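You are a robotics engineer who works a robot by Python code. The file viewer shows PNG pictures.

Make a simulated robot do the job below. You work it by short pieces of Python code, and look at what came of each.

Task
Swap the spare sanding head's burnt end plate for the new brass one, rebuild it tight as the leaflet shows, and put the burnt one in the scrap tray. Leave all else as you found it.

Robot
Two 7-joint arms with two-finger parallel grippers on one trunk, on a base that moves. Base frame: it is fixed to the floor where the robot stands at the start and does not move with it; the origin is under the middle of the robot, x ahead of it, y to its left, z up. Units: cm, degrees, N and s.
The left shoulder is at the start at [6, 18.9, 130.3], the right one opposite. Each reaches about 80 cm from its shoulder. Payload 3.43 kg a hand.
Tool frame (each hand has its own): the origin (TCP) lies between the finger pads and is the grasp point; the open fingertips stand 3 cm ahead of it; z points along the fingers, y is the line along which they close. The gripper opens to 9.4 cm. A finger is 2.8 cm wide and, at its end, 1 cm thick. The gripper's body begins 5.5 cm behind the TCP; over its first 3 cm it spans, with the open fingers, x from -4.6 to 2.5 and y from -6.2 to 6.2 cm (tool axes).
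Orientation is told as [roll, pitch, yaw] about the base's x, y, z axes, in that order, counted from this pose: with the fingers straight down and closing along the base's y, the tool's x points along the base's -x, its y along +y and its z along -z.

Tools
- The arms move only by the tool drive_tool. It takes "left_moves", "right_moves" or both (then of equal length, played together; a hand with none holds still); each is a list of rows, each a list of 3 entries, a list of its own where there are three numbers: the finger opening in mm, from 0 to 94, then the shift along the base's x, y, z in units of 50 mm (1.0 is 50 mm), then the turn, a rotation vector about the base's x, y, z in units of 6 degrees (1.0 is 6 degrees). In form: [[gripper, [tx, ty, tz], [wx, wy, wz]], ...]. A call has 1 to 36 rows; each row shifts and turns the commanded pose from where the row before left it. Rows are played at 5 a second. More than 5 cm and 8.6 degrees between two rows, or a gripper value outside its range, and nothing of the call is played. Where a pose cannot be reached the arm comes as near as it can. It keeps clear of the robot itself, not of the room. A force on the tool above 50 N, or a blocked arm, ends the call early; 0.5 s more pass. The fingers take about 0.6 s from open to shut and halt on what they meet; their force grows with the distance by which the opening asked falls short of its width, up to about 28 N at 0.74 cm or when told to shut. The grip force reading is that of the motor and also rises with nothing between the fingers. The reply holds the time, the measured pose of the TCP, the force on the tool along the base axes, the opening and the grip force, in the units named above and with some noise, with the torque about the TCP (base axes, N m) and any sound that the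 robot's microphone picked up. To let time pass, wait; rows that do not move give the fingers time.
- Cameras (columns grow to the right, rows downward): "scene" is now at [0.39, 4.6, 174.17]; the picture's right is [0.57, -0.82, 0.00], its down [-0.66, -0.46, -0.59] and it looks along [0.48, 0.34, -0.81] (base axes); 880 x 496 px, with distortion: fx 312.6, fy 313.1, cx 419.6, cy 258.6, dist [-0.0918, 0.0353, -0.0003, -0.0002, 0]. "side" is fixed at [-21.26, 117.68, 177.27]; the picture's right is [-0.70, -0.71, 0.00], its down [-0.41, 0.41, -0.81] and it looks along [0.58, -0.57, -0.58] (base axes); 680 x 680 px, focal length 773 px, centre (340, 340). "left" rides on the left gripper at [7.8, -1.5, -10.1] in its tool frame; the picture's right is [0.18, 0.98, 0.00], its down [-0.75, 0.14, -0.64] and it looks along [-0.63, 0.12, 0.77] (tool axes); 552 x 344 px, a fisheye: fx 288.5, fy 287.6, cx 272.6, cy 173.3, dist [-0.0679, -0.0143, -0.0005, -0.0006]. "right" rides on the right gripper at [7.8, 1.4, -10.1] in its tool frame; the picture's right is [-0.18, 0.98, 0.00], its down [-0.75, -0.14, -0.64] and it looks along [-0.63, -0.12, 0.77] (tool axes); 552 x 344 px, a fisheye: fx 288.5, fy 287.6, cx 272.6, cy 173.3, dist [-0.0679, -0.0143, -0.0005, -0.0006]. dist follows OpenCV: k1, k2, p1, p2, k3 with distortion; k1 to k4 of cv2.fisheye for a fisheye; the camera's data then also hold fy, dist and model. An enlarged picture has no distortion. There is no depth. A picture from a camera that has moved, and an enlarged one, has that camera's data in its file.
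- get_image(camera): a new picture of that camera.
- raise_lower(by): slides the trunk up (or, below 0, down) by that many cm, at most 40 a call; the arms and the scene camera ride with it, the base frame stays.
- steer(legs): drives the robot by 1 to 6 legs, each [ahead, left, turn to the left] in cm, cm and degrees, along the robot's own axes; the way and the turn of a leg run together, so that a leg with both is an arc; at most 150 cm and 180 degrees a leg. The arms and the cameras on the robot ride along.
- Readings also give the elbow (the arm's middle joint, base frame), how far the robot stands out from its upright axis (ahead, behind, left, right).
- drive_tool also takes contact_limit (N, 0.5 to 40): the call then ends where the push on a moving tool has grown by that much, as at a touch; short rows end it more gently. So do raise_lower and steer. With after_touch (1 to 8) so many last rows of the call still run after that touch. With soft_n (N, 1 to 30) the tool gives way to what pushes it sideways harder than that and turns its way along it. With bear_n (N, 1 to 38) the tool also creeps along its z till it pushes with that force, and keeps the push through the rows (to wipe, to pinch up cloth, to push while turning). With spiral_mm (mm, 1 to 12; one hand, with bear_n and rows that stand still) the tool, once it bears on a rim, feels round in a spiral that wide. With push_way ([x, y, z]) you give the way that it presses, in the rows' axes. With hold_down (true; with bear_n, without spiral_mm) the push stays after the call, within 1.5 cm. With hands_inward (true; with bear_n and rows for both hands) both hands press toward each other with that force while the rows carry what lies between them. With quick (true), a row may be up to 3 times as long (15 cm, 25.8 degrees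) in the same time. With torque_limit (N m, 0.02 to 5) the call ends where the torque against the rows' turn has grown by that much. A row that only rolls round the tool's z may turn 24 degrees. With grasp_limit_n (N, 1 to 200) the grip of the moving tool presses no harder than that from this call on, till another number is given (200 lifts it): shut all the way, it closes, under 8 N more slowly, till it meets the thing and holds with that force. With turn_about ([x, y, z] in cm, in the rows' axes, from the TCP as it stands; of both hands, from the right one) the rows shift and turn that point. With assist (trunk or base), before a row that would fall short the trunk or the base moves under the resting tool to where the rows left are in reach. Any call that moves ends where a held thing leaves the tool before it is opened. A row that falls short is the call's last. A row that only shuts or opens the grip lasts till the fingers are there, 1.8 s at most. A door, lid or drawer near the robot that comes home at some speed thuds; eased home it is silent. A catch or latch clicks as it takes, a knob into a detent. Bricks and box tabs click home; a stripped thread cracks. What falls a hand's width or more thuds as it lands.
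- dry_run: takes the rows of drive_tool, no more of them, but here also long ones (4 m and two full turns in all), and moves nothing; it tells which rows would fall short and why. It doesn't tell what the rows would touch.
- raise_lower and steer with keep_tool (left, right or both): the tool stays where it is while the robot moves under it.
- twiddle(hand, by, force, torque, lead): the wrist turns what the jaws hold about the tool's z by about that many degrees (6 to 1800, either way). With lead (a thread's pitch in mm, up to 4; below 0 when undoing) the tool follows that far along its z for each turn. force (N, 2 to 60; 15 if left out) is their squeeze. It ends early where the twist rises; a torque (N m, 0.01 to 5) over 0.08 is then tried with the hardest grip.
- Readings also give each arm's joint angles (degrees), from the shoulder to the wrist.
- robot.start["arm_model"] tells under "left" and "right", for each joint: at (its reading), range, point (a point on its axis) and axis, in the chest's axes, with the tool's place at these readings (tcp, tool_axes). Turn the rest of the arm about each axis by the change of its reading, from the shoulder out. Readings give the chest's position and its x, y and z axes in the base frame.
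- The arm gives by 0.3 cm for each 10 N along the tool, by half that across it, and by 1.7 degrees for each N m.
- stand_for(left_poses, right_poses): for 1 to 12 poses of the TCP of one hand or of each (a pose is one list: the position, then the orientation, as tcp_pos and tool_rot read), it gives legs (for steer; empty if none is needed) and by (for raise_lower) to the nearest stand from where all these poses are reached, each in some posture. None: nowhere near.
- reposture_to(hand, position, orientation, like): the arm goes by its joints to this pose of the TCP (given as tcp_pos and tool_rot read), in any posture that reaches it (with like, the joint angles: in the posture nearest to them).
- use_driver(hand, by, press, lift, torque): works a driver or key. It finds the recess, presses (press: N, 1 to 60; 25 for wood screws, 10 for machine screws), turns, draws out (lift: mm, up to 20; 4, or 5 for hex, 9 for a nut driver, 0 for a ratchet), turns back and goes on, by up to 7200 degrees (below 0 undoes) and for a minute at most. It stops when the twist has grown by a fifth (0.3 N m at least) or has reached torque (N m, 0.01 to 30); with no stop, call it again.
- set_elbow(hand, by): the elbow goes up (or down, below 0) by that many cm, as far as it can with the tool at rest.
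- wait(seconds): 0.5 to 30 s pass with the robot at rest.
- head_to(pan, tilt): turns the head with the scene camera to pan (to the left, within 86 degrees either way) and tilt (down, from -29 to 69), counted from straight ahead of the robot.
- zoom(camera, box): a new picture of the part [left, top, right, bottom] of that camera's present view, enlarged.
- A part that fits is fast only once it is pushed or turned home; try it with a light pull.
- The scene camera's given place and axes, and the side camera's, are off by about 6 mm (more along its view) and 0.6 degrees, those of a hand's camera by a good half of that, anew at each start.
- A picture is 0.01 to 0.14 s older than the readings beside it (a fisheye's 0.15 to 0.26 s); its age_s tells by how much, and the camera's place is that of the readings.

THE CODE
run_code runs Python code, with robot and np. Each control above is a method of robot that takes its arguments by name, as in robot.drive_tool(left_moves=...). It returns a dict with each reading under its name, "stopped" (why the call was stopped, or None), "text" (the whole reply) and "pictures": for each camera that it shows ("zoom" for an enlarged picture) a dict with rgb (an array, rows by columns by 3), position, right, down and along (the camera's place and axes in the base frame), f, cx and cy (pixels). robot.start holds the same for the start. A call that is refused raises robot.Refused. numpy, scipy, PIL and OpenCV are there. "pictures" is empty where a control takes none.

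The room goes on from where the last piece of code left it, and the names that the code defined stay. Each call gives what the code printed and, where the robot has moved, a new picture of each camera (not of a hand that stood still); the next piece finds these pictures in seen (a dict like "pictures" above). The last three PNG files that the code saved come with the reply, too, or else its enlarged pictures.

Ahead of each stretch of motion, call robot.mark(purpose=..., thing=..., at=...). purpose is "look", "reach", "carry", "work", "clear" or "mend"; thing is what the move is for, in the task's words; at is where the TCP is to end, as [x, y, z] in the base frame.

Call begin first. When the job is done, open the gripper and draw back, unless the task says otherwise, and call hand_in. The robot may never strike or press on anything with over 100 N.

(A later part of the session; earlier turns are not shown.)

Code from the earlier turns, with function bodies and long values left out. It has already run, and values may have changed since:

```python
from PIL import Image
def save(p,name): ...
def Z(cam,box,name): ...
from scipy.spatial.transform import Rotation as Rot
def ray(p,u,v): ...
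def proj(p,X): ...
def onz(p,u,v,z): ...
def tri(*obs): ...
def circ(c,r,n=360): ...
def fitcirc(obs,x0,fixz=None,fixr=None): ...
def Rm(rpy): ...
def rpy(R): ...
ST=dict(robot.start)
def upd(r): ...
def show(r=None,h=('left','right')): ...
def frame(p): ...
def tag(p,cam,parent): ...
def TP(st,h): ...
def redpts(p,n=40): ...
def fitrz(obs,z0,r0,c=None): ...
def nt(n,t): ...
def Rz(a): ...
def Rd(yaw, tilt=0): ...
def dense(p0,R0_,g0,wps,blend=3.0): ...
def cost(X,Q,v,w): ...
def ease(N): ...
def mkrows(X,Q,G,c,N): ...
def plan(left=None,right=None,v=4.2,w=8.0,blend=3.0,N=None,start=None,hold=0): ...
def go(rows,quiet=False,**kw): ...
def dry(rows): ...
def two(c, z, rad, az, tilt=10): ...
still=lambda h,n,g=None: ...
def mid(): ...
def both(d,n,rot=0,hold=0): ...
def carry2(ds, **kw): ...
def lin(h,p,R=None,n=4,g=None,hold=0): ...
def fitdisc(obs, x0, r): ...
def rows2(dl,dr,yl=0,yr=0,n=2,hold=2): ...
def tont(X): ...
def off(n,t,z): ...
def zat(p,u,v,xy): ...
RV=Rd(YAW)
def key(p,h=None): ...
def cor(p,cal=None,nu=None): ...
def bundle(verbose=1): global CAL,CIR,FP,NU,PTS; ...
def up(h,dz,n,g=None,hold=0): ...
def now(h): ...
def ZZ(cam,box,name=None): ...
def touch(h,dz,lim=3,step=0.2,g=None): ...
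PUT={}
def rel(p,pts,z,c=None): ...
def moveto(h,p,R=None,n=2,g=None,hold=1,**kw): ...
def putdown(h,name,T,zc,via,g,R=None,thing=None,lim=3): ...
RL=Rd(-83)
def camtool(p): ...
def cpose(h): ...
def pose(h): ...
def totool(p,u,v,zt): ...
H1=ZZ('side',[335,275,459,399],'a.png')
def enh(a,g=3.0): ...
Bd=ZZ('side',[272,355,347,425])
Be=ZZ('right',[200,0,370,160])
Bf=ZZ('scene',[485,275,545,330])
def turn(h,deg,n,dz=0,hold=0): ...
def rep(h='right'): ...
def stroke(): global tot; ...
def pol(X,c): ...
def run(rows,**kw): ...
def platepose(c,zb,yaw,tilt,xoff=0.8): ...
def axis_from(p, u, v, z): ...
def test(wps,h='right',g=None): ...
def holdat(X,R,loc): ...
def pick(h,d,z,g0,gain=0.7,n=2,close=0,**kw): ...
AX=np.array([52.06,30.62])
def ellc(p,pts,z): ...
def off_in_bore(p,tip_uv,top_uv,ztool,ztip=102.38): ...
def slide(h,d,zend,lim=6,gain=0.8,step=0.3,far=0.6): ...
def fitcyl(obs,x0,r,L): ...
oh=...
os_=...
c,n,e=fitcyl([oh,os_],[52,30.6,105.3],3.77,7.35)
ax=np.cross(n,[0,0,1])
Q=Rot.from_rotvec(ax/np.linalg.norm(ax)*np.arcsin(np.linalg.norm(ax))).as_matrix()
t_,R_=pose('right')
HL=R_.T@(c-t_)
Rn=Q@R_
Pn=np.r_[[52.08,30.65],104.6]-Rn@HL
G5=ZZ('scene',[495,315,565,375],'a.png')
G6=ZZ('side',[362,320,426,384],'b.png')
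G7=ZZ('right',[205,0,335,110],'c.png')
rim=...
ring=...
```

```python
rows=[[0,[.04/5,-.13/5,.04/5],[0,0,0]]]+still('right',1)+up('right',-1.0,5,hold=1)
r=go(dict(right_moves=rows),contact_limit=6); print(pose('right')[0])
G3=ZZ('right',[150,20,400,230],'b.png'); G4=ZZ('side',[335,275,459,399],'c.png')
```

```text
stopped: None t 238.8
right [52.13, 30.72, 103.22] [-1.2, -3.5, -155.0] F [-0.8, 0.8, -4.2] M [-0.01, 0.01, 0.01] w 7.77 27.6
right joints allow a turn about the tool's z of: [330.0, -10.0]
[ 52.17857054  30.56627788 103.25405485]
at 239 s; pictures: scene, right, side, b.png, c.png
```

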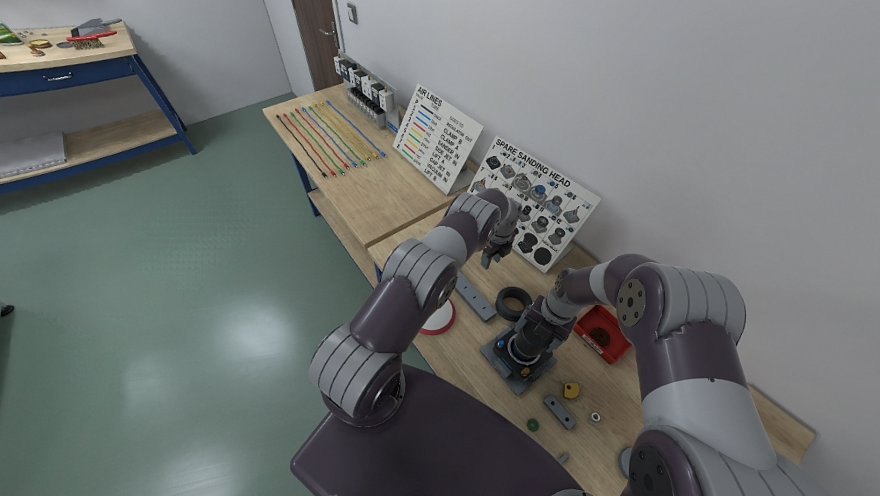

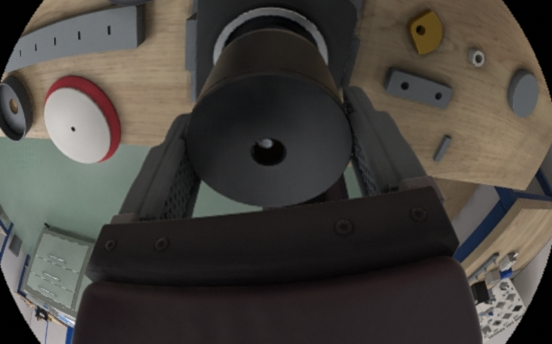

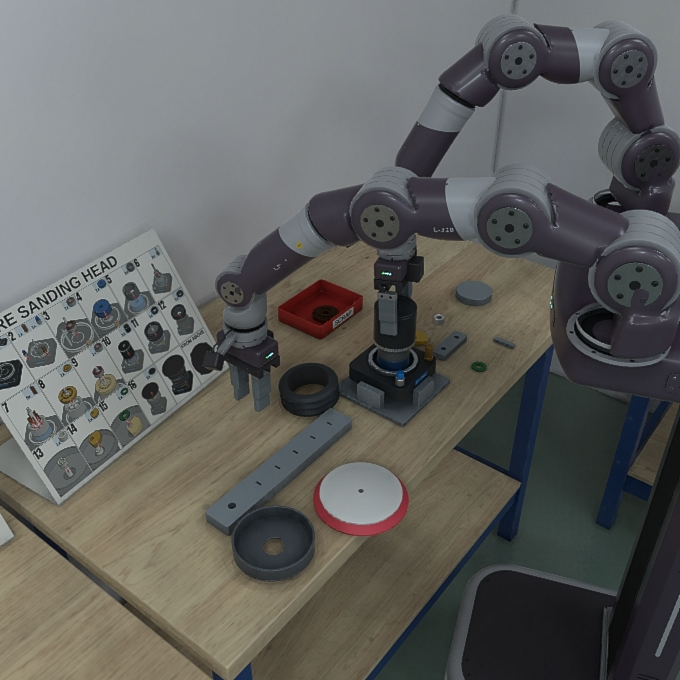

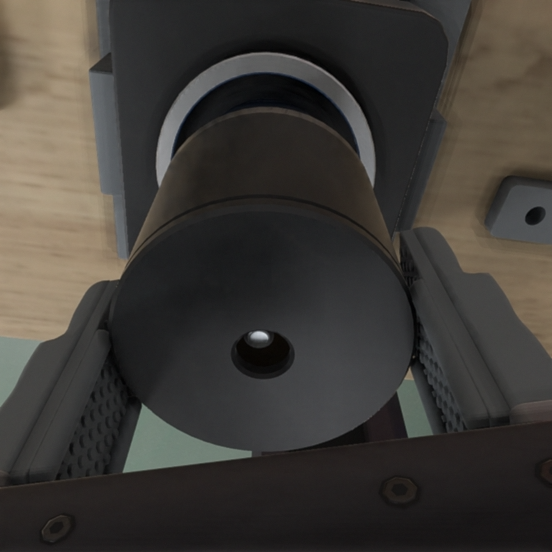

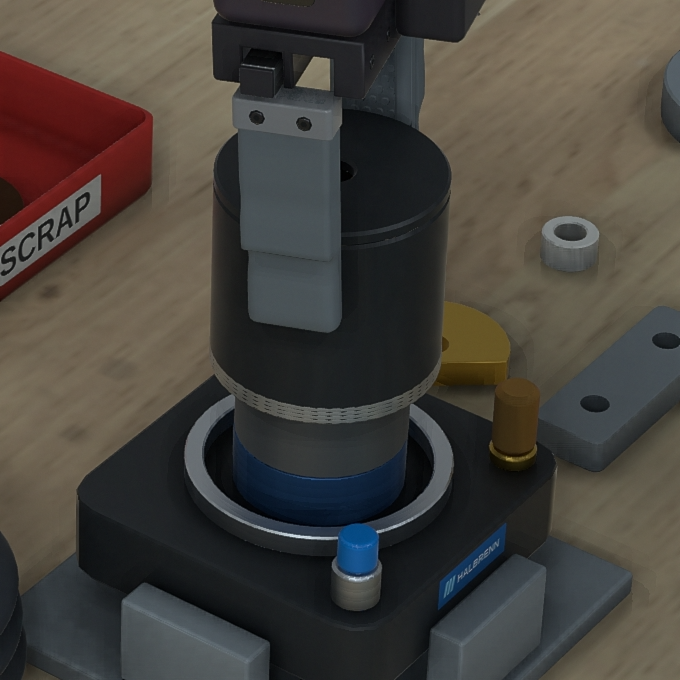

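```python
rows=[[0,[0,.06/5,-.3/5],[0,0,0]]]+up('right',-2.7,7)+up('right',-1.5,6,hold=1)
r=go(dict(right_moves=rows),contact_limit=8); print(pose('right')[0])
G3=ZZ('right',[150,20,400,230],'b.png'); G4=ZZ('side',[335,275,459,399],'c.png')
```

```text
stopped: stopped in row 15 (right hand): the force on the tool changed by as much as was asked; the commanded pose now lies on the row's line, as far along as the tool got t 242.3
right [52.07, 30.52, 99.08] [-0.9, -3.7, -155.2] F [0.4, -0.3, -4.2] M [0.03, -0.01, -0.03] w 7.77 27.7
right joints allow a turn about the tool's z of: [330.0, -10.0]
stopped in row 15 (right hand): the force on the tool changed by as much as was asked; the commanded pose now lies on the row's line, as far along as the tool got
[52.07466394 30.48669439 98.98699113]
at 242 s; pictures: scene, right, side, b.png, c.png
```

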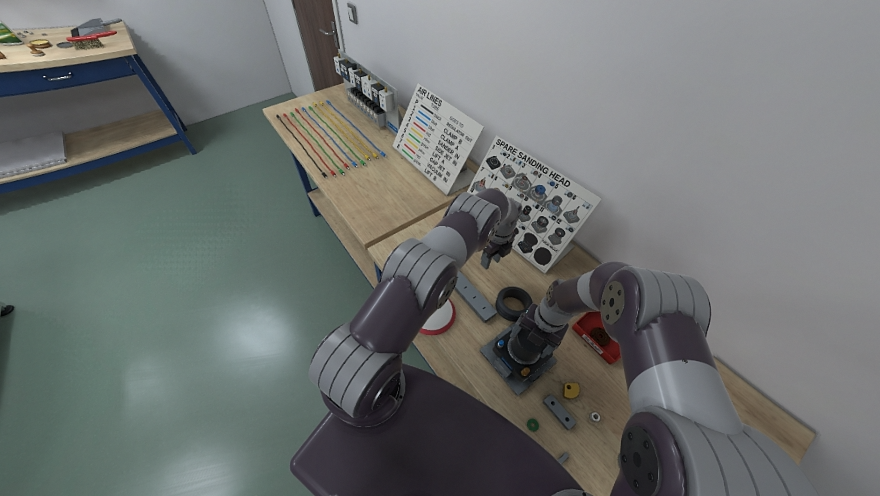

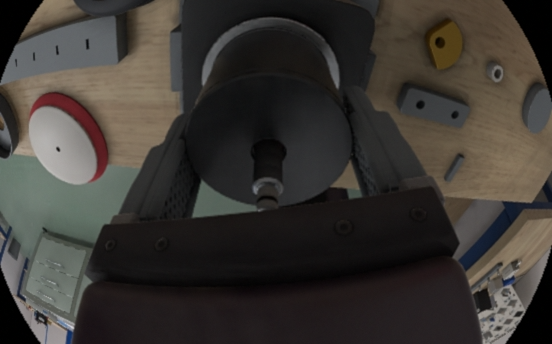

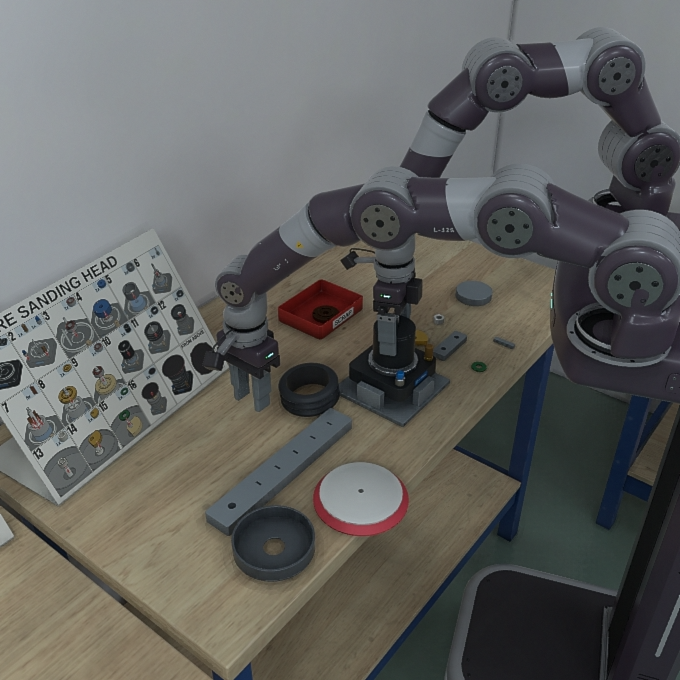

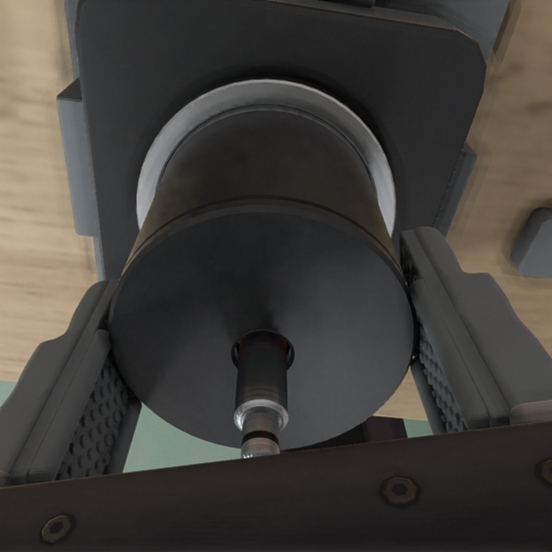

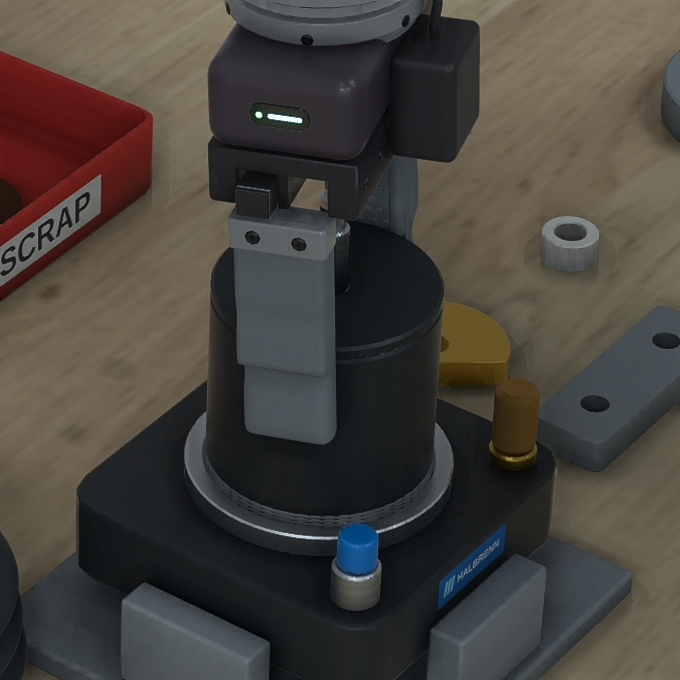

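```python
robot.mark(purpose='work',thing='housing',at=[*AX,98.5])
AXT=np.array([52.08,30.65])
go(dict(right_moves=still('right',1,85)+lin('right',np.r_[AXT,99.05],Rd(208),2,g=85,hold=1)+still('right',2,0)),quiet=True); tot=0; rep()
def cw(deg,n,push=4,lim=0.6):
    global tot
    y0=rpy(pose('right')[1])[2]
    dz=-0.2*deg/360+(ST['right_ft_force'][2]-push)*0.028
    r=go(dict(right_moves=turn('right',-deg,n,dz=dz,hold=2)),quiet=True,torque_limit=lim)
    tot+=round((y0-rpy(pose('right')[1])[2]+5)%360-5); rep(); return r
go(dict(right_moves=up('right',-0.15,1,hold=1)),quiet=True); rep()
for deg,n in((60,5),(120,6),(125,6)):
    r=cw(deg,n)
    if r['stopped']: break
G4=ZZ('side',[335,275,459,399],'c.png')
```

```text
0 [52.07, 30.66, 99.12] [-0.4, 0.1, -152.1] F [1.4, -2.8, -0.6] M [0.17, 0.19, -0.01] 7.63 None ["right joints allow a turn about the tool's z of: [320.0, -10.0]"]
0 [52.07, 30.66, 99.12] [-0.4, 0.1, -152.2] F [1.5, -5.2, 5.6] M [0.11, 0.21, 0.02] 7.63 None ["right joints allow a turn about the tool's z of: [320.0, -10.0]"]
60 [52.07, 30.67, 99.1] [-0.3, 0.1, 148.2] F [0.0, -1.1, 5.1] M [0.01, 0.01, 0.01] 7.63 None ["right joints allow a turn about the tool's z of: [260.0, -70.0]"]
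180 [52.16, 30.71, 99.04] [-0.3, 0.2, 28.1] F [1.0, -2.5, 4.5] M [-0.01, 0.01, 0.06] 7.63 None ["right joints allow a turn about the tool's z of: [140.0, -190.0]"]
305 [52.12, 30.68, 99.05] [-0.3, 0.1, -96.6] F [-1.5, -1.3, 5.2] M [-0.03, 0.03, 0.04] 7.63 None ["right joints allow a turn about the tool's z of: [20.0, -320.0]"]
at 249 s; pictures: scene, right, side, c.png
```

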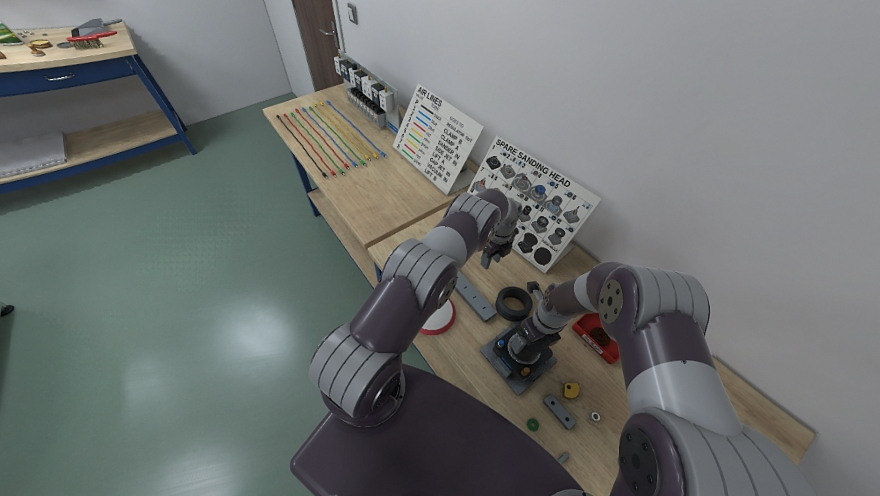

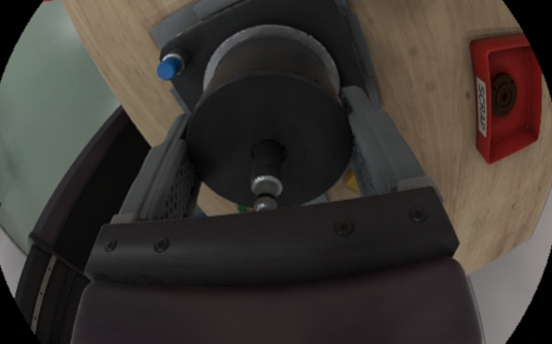

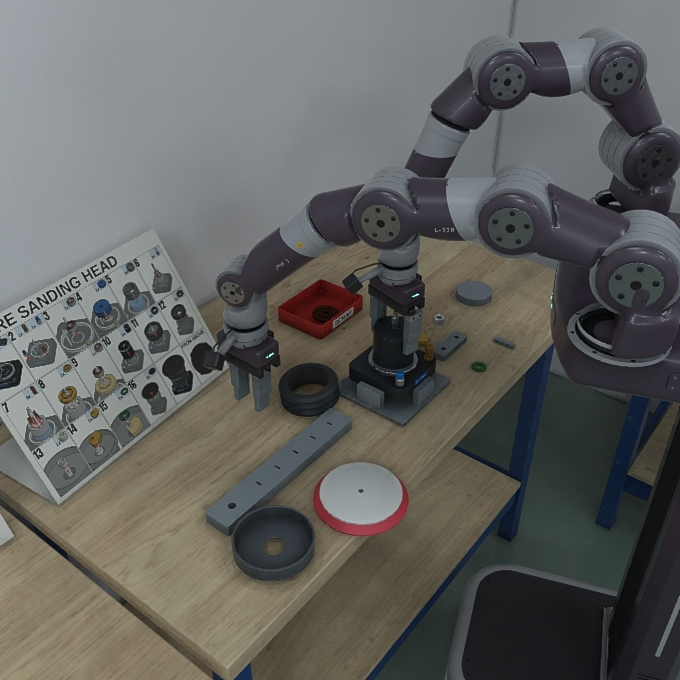

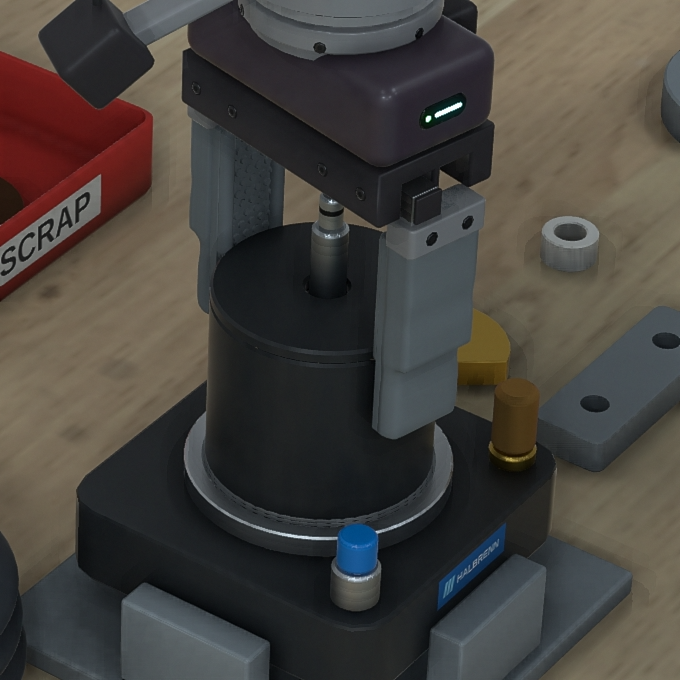

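```python
def back(deg=305):
    fz=ST['right_ft_force'][2]
    go(dict(right_moves=up('right',fz*0.028,1)+still('right',1,85)+turn('right',deg,13)[:0]),quiet=True)
    go(dict(right_moves=turn('right',deg,13)+still('right',2,0)),quiet=True); rep()
done=False
for k in range(2):
    back()
    for deg,n in((155,7),(150,8)):
        r=cw(deg,n,push=2)
        if r['stopped']: done=True; break
    if done: break
G4=ZZ('side',[335,275,459,399],'c.png')
```

```text
305 [52.19, 30.68, 98.87] [-0.1, 0.3, -152.1] F [1.4, -1.8, -0.1] M [0.0, -0.02, -0.07] 7.66 None ["right joints allow a turn about the tool's z of: [320.0, -10.0]"]
460 [52.09, 30.7, 98.82] [-0.2, 0.4, 53.0] F [-0.1, -2.6, 0.8] M [0.0, -0.1, -0.02] 7.66 None ["right joints allow a turn about the tool's z of: [170.0, -170.0]"]
610 [52.08, 30.83, 98.75] [-0.3, 0.2, -97.0] F [2.1, -0.7, -0.1] M [0.03, -0.05, 0.02] 7.67 None ["right joints allow a turn about the tool's z of: [20.0, -320.0]"]
610 [52.06, 30.76, 98.82] [-0.4, 0.2, -151.9] F [2.5, -4.6, 0.1] M [0.17, 0.25, -0.01] 7.7 None ["right joints allow a turn about the tool's z of: [320.0, -10.0]"]
765 [52.02, 30.71, 98.78] [-0.5, 0.3, 53.0] F [1.3, -1.2, 2.7] M [-0.16, -0.27, 0.06] 7.7 None ["right joints allow a turn about the tool's z of: [170.0, -170.0]"]
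915 [51.99, 30.72, 98.7] [-0.4, 0.0, -97.2] F [1.2, -2.5, 3.3] M [0.06, 0.26, 0.04] 7.7 None ["right joints allow a turn about the tool's z of: [20.0, -320.0]"]
at 267 s; pictures: scene, right, side, c.png
```

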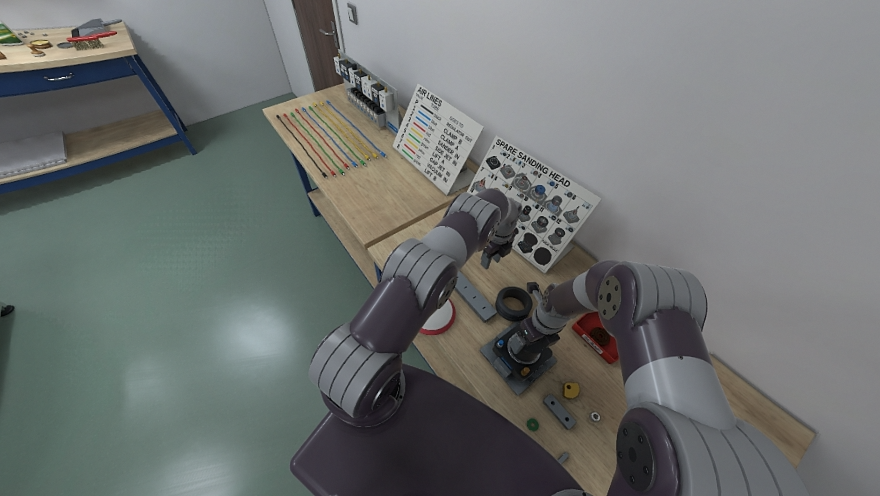

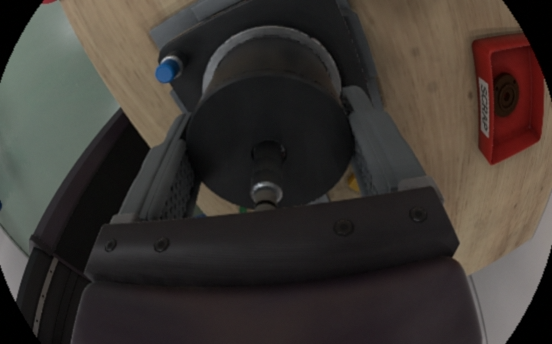

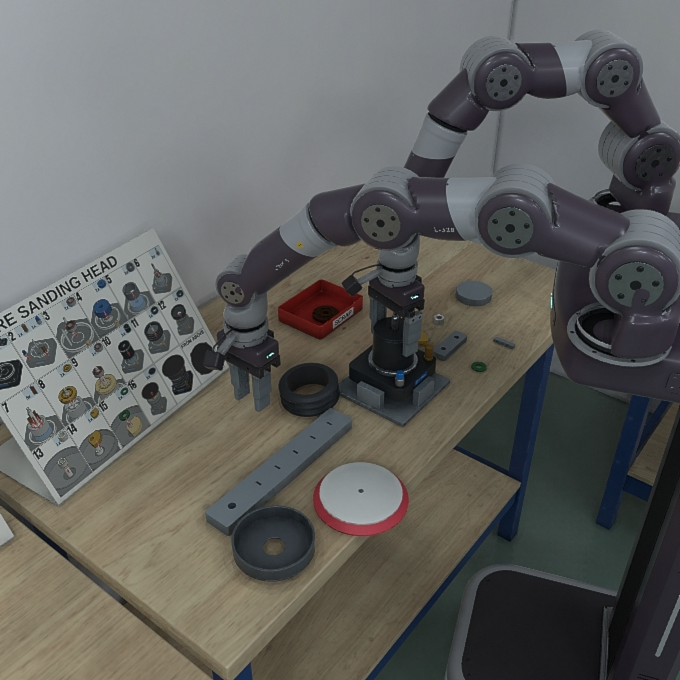

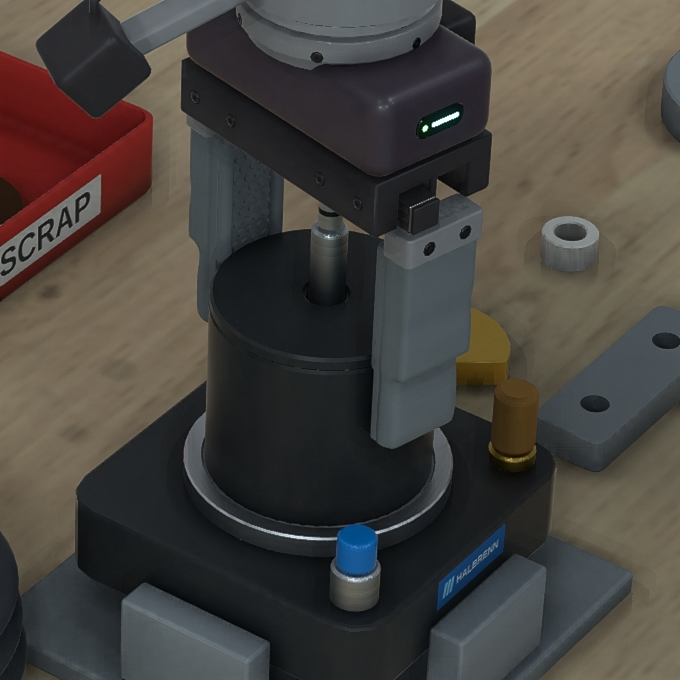

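```python
back(250)
r=cw(70,5,push=1,lim=0.5)
if not r['stopped']: r=cw(175,22,push=1,lim=0.5)
print(r['text'][-400:])
G4=ZZ('side',[335,275,459,399],'c.png')
```

```text
915 [52.04, 30.79, 98.59] [0.2, 0.2, 153.1] F [1.1, 1.2, 2.6] M [-0.02, 0.04, -0.03] 7.69 None ["right joints allow a turn about the tool's z of: [270.0, -70.0]"]
985 [52.1, 30.8, 98.55] [0.0, 0.3, 83.0] F [3.4, 1.6, -2.9] M [-0.01, -0.01, 0.02] 7.68 None ["right joints allow a turn about the tool's z of: [200.0, -140.0]"]
1084 [52.08, 30.72, 98.6] [-0.2, 0.4, -15.8] F [-1.2, 0.0, 0.3] M [-0.01, -0.01, -0.21] 7.69 stopped in row 14 (right hand): the torque grew by the amount asked; the commanded pose is now the measured one ["right joints allow a turn about the tool's z of: [100.0, -230.0]"]
230.0]
trunk travel left (down, up): [-87.3, 11.7]
robot x, y, heading: [14.45, 14.48, 27.4]
stands out: [65.4, 25.8, 28.3, 27.5]
chest position: [14.51, 14.56, 130.16]
chest axes: [[0.8893, 0.4573, -0.0022], [-0.4573, 0.8893, -0.0006], [0.0017, 0.0016, 1.0]]
head pan, tilt: [35.0, 53.9]
stopped in row 14 (right hand): the torque grew by the amount asked; the commanded pose is now the measured one
at 277 s; pictures: scene, right, side, c.png
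```

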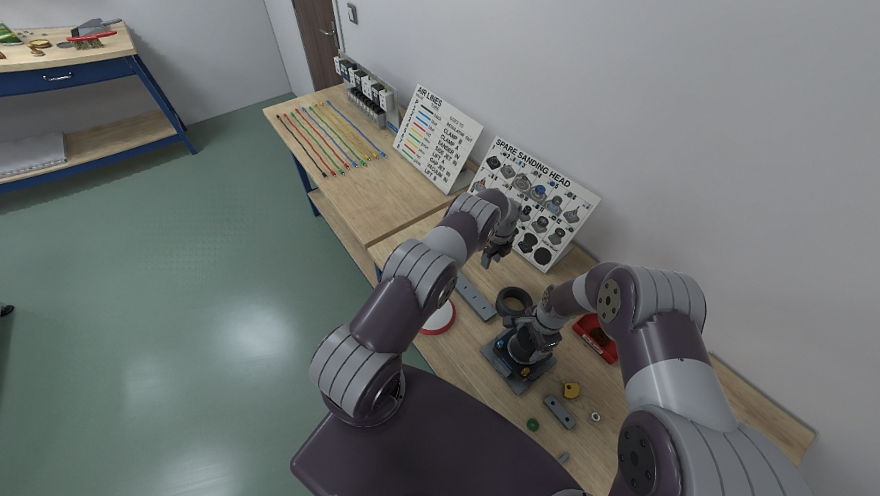

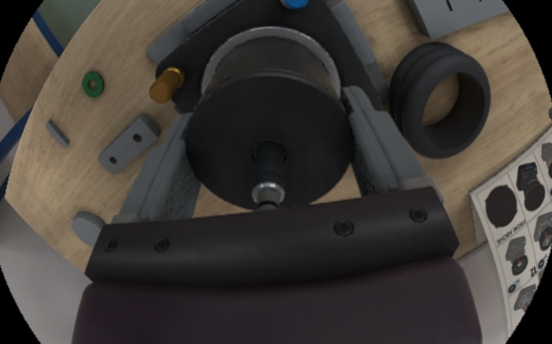

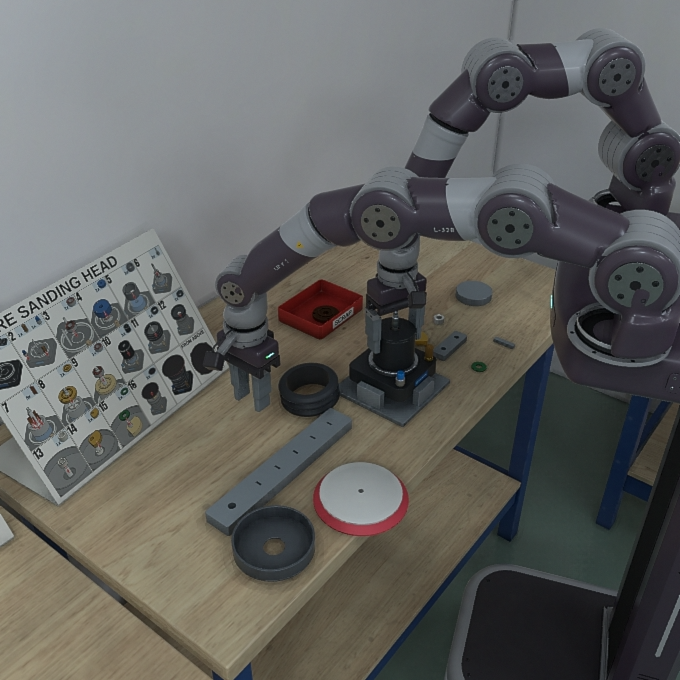

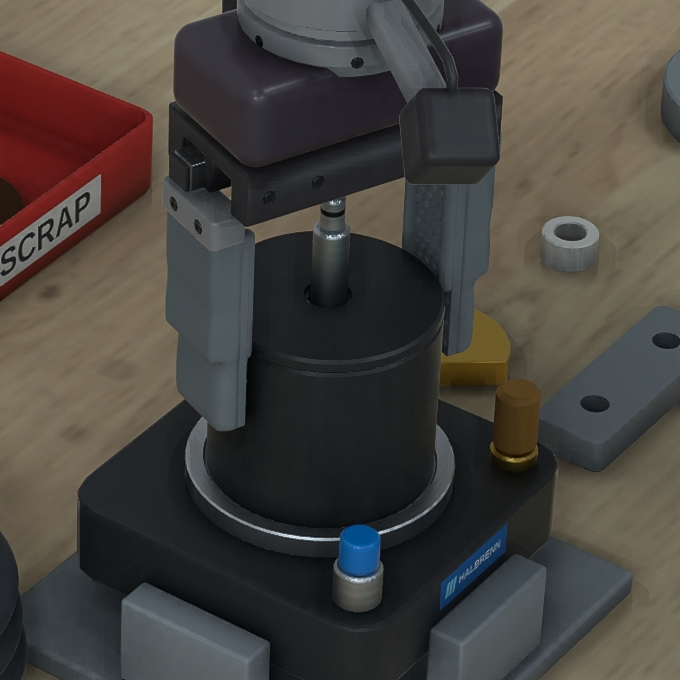

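```python
for i in range(4):
    r=go(dict(right_moves=turn('right',-1.2,2,hold=2)),quiet=True); rep()
    if ST['right_moment'][2]>0.9: break
G4=ZZ('side',[335,275,459,399])
Image.fromarray(np.hstack([H1['rgb'],G4['rgb']])).save('c.png')
```

```text
1084 [52.08, 30.72, 98.6] [-0.2, 0.4, -15.8] F [0.0, 0.2, -0.2] M [0.04, -0.04, 0.3] 7.69 None ["right joints allow a turn about the tool's z of: [100.0, -240.0]"]
1084 [52.09, 30.73, 98.6] [-0.1, 0.3, -17.0] F [-1.2, 0.6, 0.2] M [0.05, -0.02, 0.31] 7.69 None ["right joints allow a turn about the tool's z of: [100.0, -240.0]"]
1084 [52.1, 30.72, 98.6] [-0.2, 0.4, -18.0] F [0.5, 1.2, 2.4] M [-0.03, -0.05, 0.28] 7.69 None ["right joints allow a turn about the tool's z of: [100.0, -240.0]"]
1084 [52.09, 30.72, 98.6] [-0.2, 0.3, -18.9] F [1.9, -1.2, 2.9] M [0.02, 0.02, 0.46] 7.69 None ["right joints allow a turn about the tool's z of: [100.0, -240.0]"]
at 281 s; pictures: scene, right, side, c.png
```

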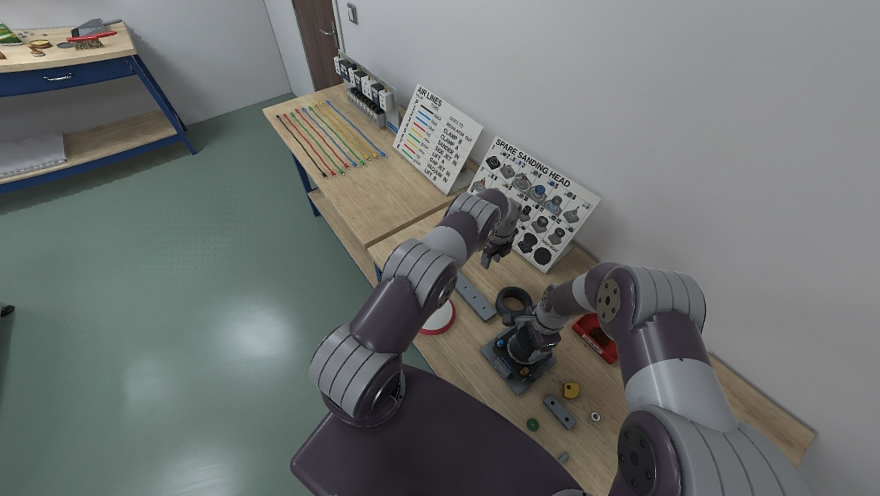

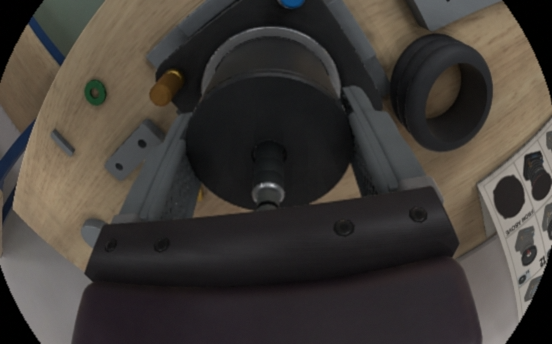

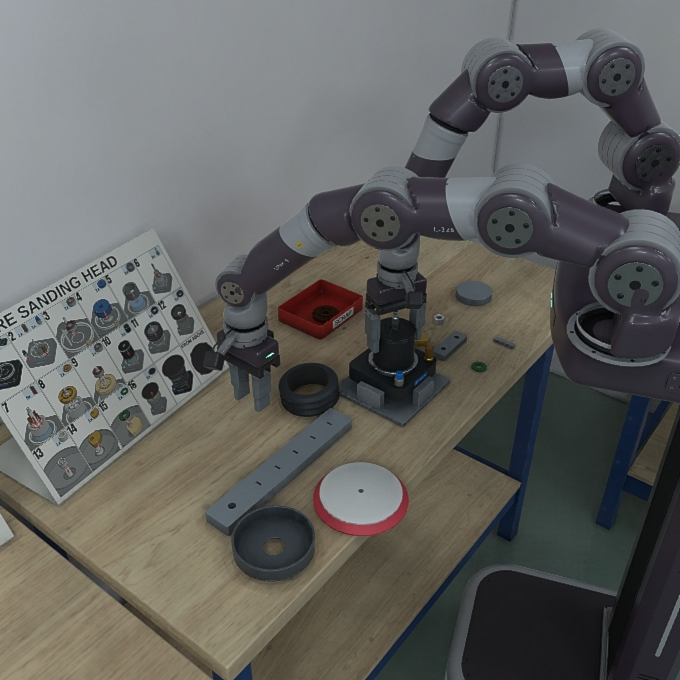

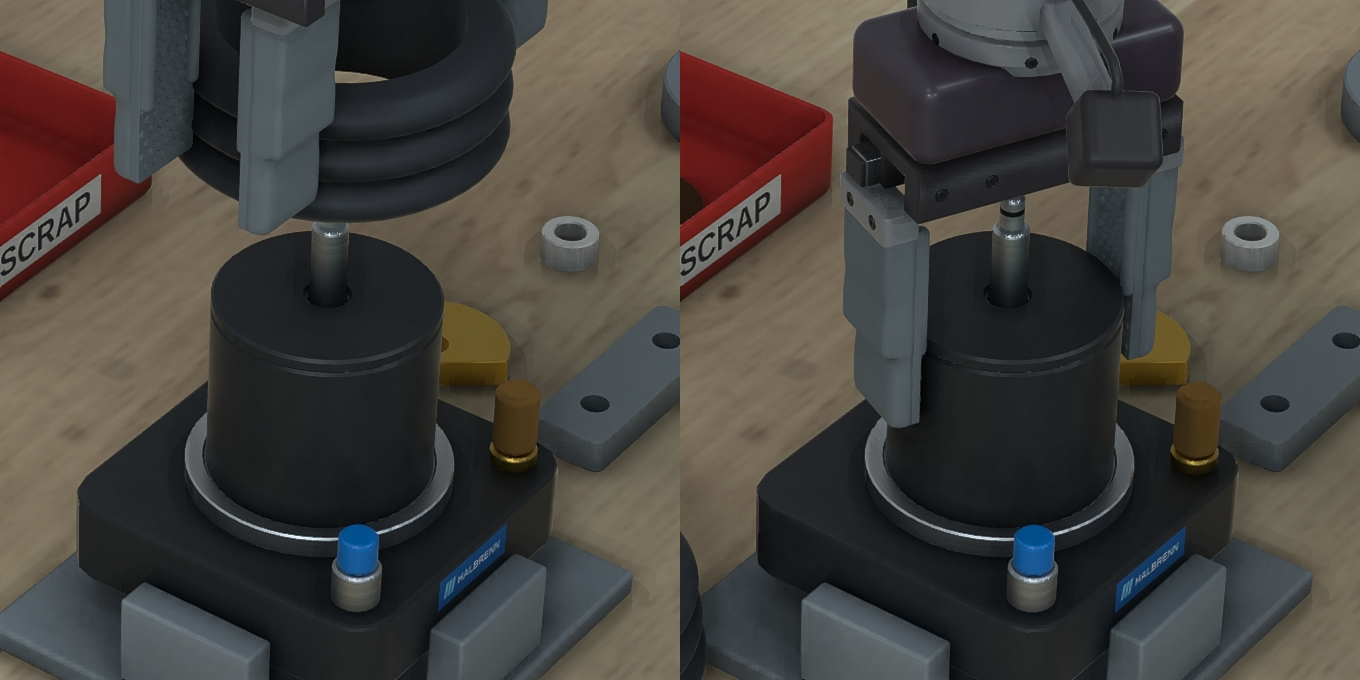

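```python
for i in range(5):
    r=go(dict(right_moves=turn('right',-0.8,1,hold=2)),quiet=True); rep()
    if ST['right_moment'][2]>0.9: break
```

```text
1084 [52.1, 30.73, 98.6] [-0.2, 0.4, -19.0] F [0.1, -0.1, 1.7] M [0.26, -0.07, 0.78] 7.69 None ["right joints allow a turn about the tool's z of: [100.0, -240.0]"]
1084 [52.09, 30.73, 98.6] [-0.2, 0.4, -19.4] F [2.5, -0.8, 0.3] M [0.01, -0.01, 1.2] 7.69 None ["right joints allow a turn about the tool's z of: [100.0, -240.0]"]
at 282 s; pictures: scene, side
```

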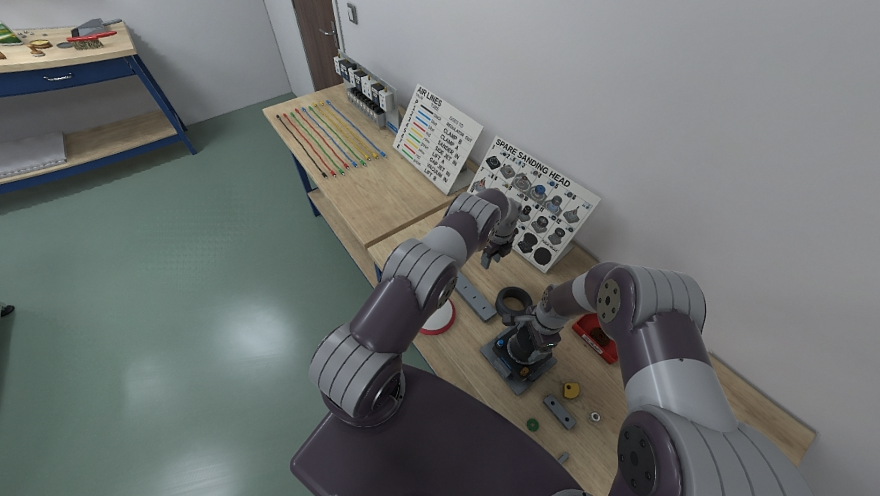

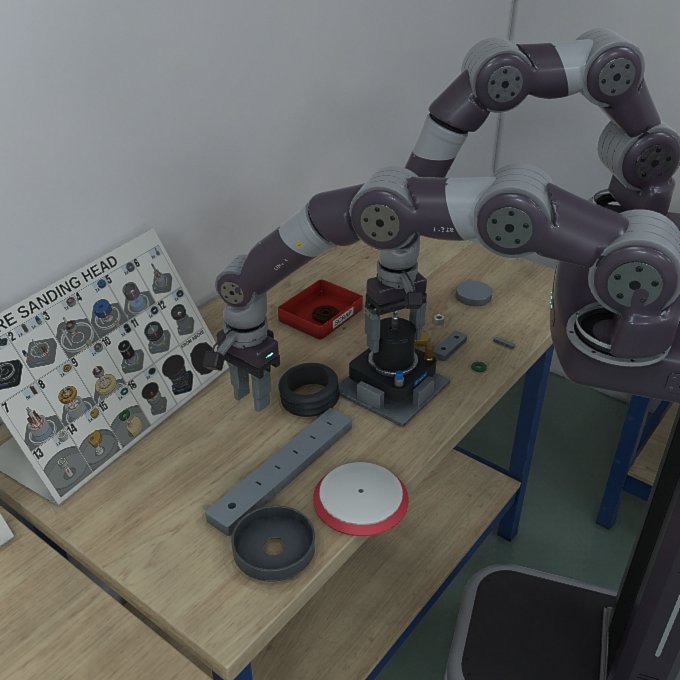

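```python
obsb=[(Bd,[(128,270),(150,203),(220,148),(300,124),(450,140),(500,178),(521,230),(500,293),(430,350),(340,380),(260,381),(170,343)]),
(Be,[(109,350),(128,283),(190,226),(270,206),(350,223),(410,283),(429,350),(165,470),(220,494)]),
(Bf,[(322,210),(335,165),(375,137),(415,130),(555,240),(545,282),(510,314),(460,323),(400,306),(345,260)])]
print(fitdisc(obsb,[60,44.5,90],3.9)); 
for r_ in (3.85,3.95,4.0): print(r_,fitdisc(obsb,[60,44.5,90],r_))
Bg=ZZ('side',[272,355,347,425]); print(np.abs(Bg['rgb'][200:600,50:620].astype(int)-Bd['rgb'][200:600,50:620]).mean())
Image.fromarray(enh(Bg['rgb'])).save('a.png')
```

```text
(array([60.31, 44.45, 90.01]), array([-1. , -5.2]), 0.069)
3.85 (array([60.31, 44.44, 90.02]), array([ 0.1, -5. ]), 0.093)
3.95 (array([60.32, 44.46, 90.01]), array([-2.1, -5.5]), 0.061)
4.0 (array([60.32, 44.47, 90.01]), array([-3.1, -5.7]), 0.074)
1.1472149122807018
at 282 s; pictures: a.png
```

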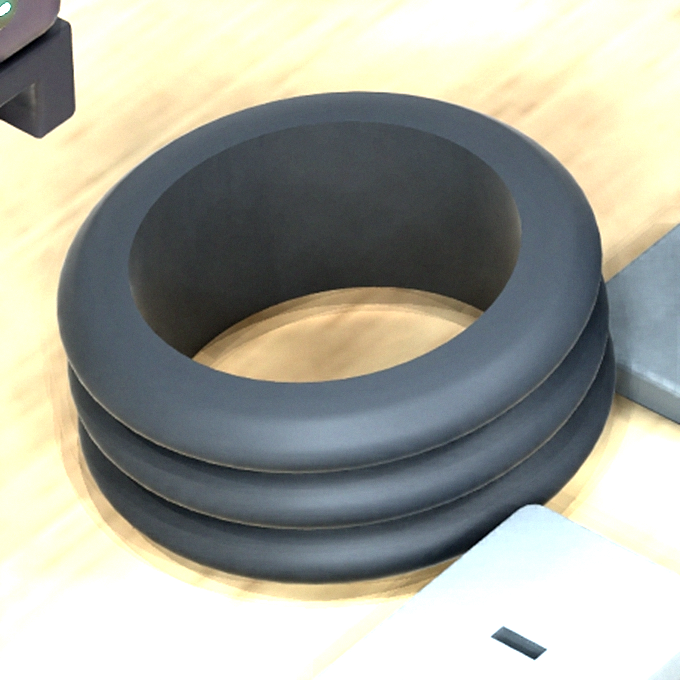

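```python
robot.mark(purpose='clear',thing='housing',at=np.r_[AX,107].round(1).tolist())
go(dict(right_moves=[[0,[0,0,0],[0,0,2/6]]]+still('right',2,88)),quiet=True)
BC=np.array([60.32,44.46,90.0]); nb=np.array([.033,.094,1]); nb/=np.linalg.norm(nb)
def align(n):
    ax=np.cross([0,0,1],n); s=np.linalg.norm(ax); return Rot.from_rotvec(ax/s*np.arcsin(s)).as_matrix()
RB=align(nb)@RL
pr=pose('right')[0]; pl=pose('left')[0]; Ps,Rs=PUT['spacer']
robot.mark(purpose='reach',thing='bellows',at=(BC+nb*1.9).round(1).tolist())
rows=plan(right=[(pr+[0,0,9],),(Ps+[-1,3,17],Rd(0),40),(Ps+[0,0,2.2],RV,36)],left=[(pl+[0,-1,1],),(BC+nb*6.5,RB,44),(BC+nb*3.8,RB,44)],blend=3,hold=2)
r=run(rows); print(pose('left')[0],BC+nb*3.8)
Bh=ZZ('left',[160,20,390,230],'a.png')
```

```text
stopped: None t 286.7
left [60.36, 45.0, 93.8] [-2.3, -4.9, -82.9] F [-0.5, -0.2, -0.3] M [-0.02, 0.01, -0.01] w 4.43 0.1
right [59.55, 7.66, 90.6] [0.3, -0.1, 7.0] F [-0.4, -0.5, 0.1] M [0.02, 0.01, 0.01] w 3.68 0.1
left joints allow a turn about the tool's z of: [70.0, -270.0]
right joints allow a turn about the tool's z of: [330.0, -170.0]
[60.41008528 44.94134314 93.74018493] [60.4447823  44.81544048 93.78128172]
at 287 s; pictures: scene, right, left, side, a.png
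```

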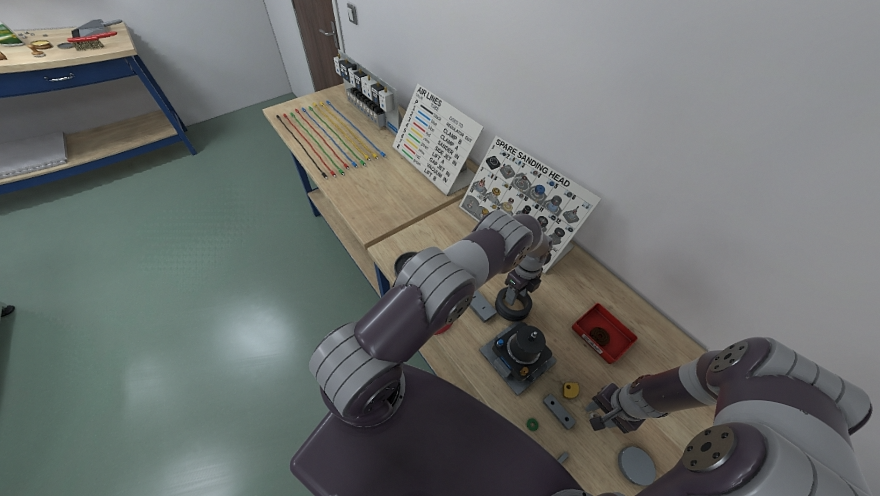

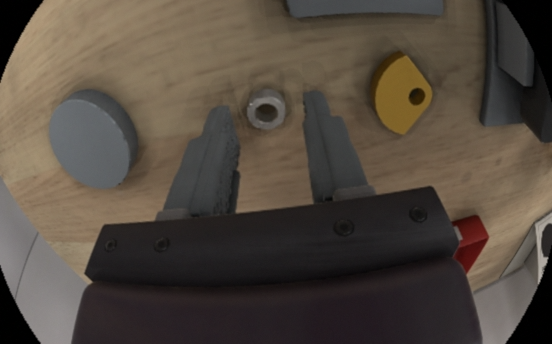

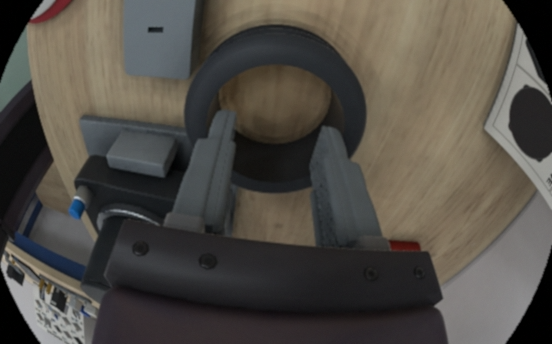

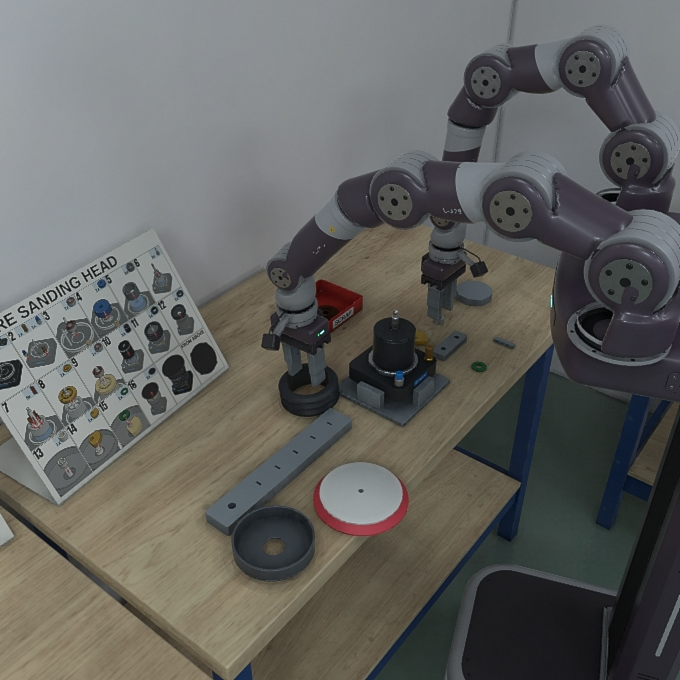

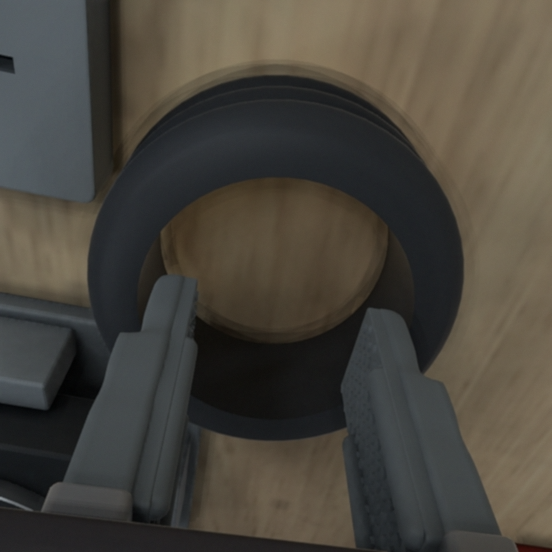

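```python
print(pose('left'),pose('right'))
print(BC,nb,AX)
from PIL import Image
for c in ['scene','side','left']:
    r=robot.get_image(camera=c)
    Image.fromarray(r['pictures'][c]['rgb']).save(c+'.png')
```

```text
(array([60.41008528, 44.94134314, 93.74018493]), array([[-0.12123156,  0.99214654, -0.03079191],
       [ 0.98898549,  0.11807531, -0.08925206],
       [-0.08491536, -0.04127292, -0.99553299]])) (array([59.5639673 ,  7.63011484, 90.611076  ]), array([[-9.92578515e-01, -1.21602663e-01,  8.26955495e-04],
       [-1.21596456e-01,  9.92564773e-01,  5.42890612e-03],
       [-1.48097633e-03,  5.28806072e-03, -9.99984921e-01]]))
[60.32 44.46 90.  ] [0.03283745 0.09353697 0.99507414] [52.06 30.62]
at 287 s; pictures: scene.png, side.png, left.png
```

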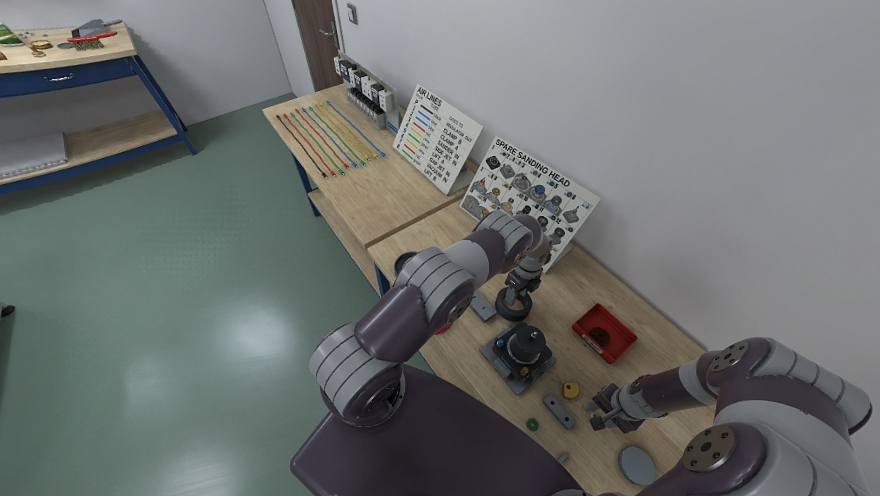

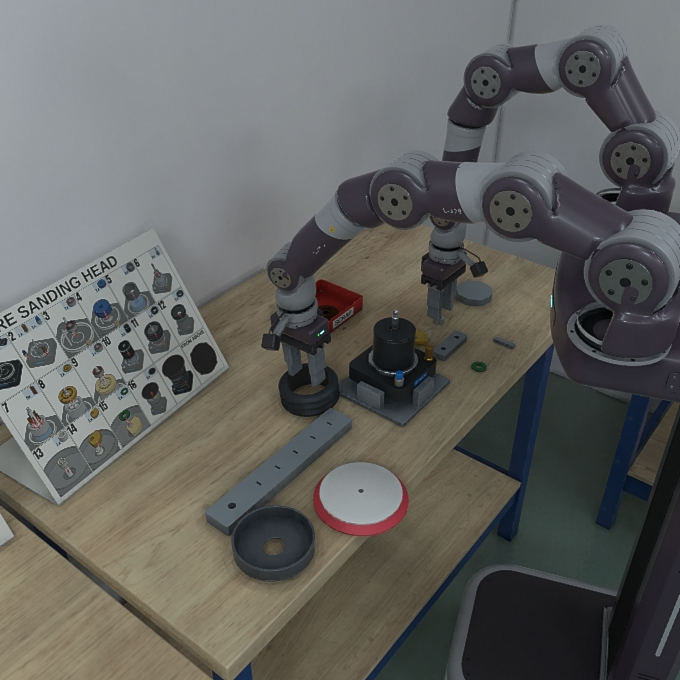

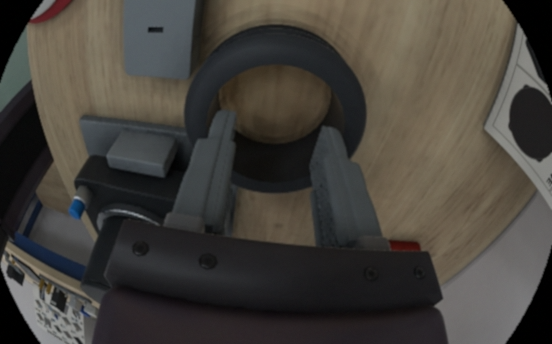

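```python
tgt=BC+nb*1.9
robot.mark(purpose='reach',thing='bellows',at=tgt.round(2).tolist())
r=moveto('left',tgt,None,n=4,hold=1,contact_limit=5)
print(pose('left')[0])
if r['stopped'] is None:
    r=go({'left_moves':still('left',1,52)+still('left',1,58)+still('left',2,64)})
p=ZZ('left',[150,10,400,210],'a.png')
p=ZZ('side',[255,325,375,445],'b.png')
```

```text
stopped: None t 288.0
left [60.24, 44.58, 91.83] [-2.3, -4.9, -82.9] F [0.4, 0.1, 0.4] M [0.03, 0.01, 0.0] w 4.43 0.0
left joints allow a turn about the tool's z of: [70.0, -270.0]
[60.22759703 44.53215656 91.84000311]
stopped: None t 294.2
left [60.28, 44.63, 91.85] [-2.3, -4.9, -83.1] F [0.1, 0.0, 0.1] M [0.01, 0.01, -0.02] w 5.63 0.1
left joints allow a turn about the tool's z of: [70.0, -270.0]
at 295 s; pictures: scene, left, side, a.png, b.png
```

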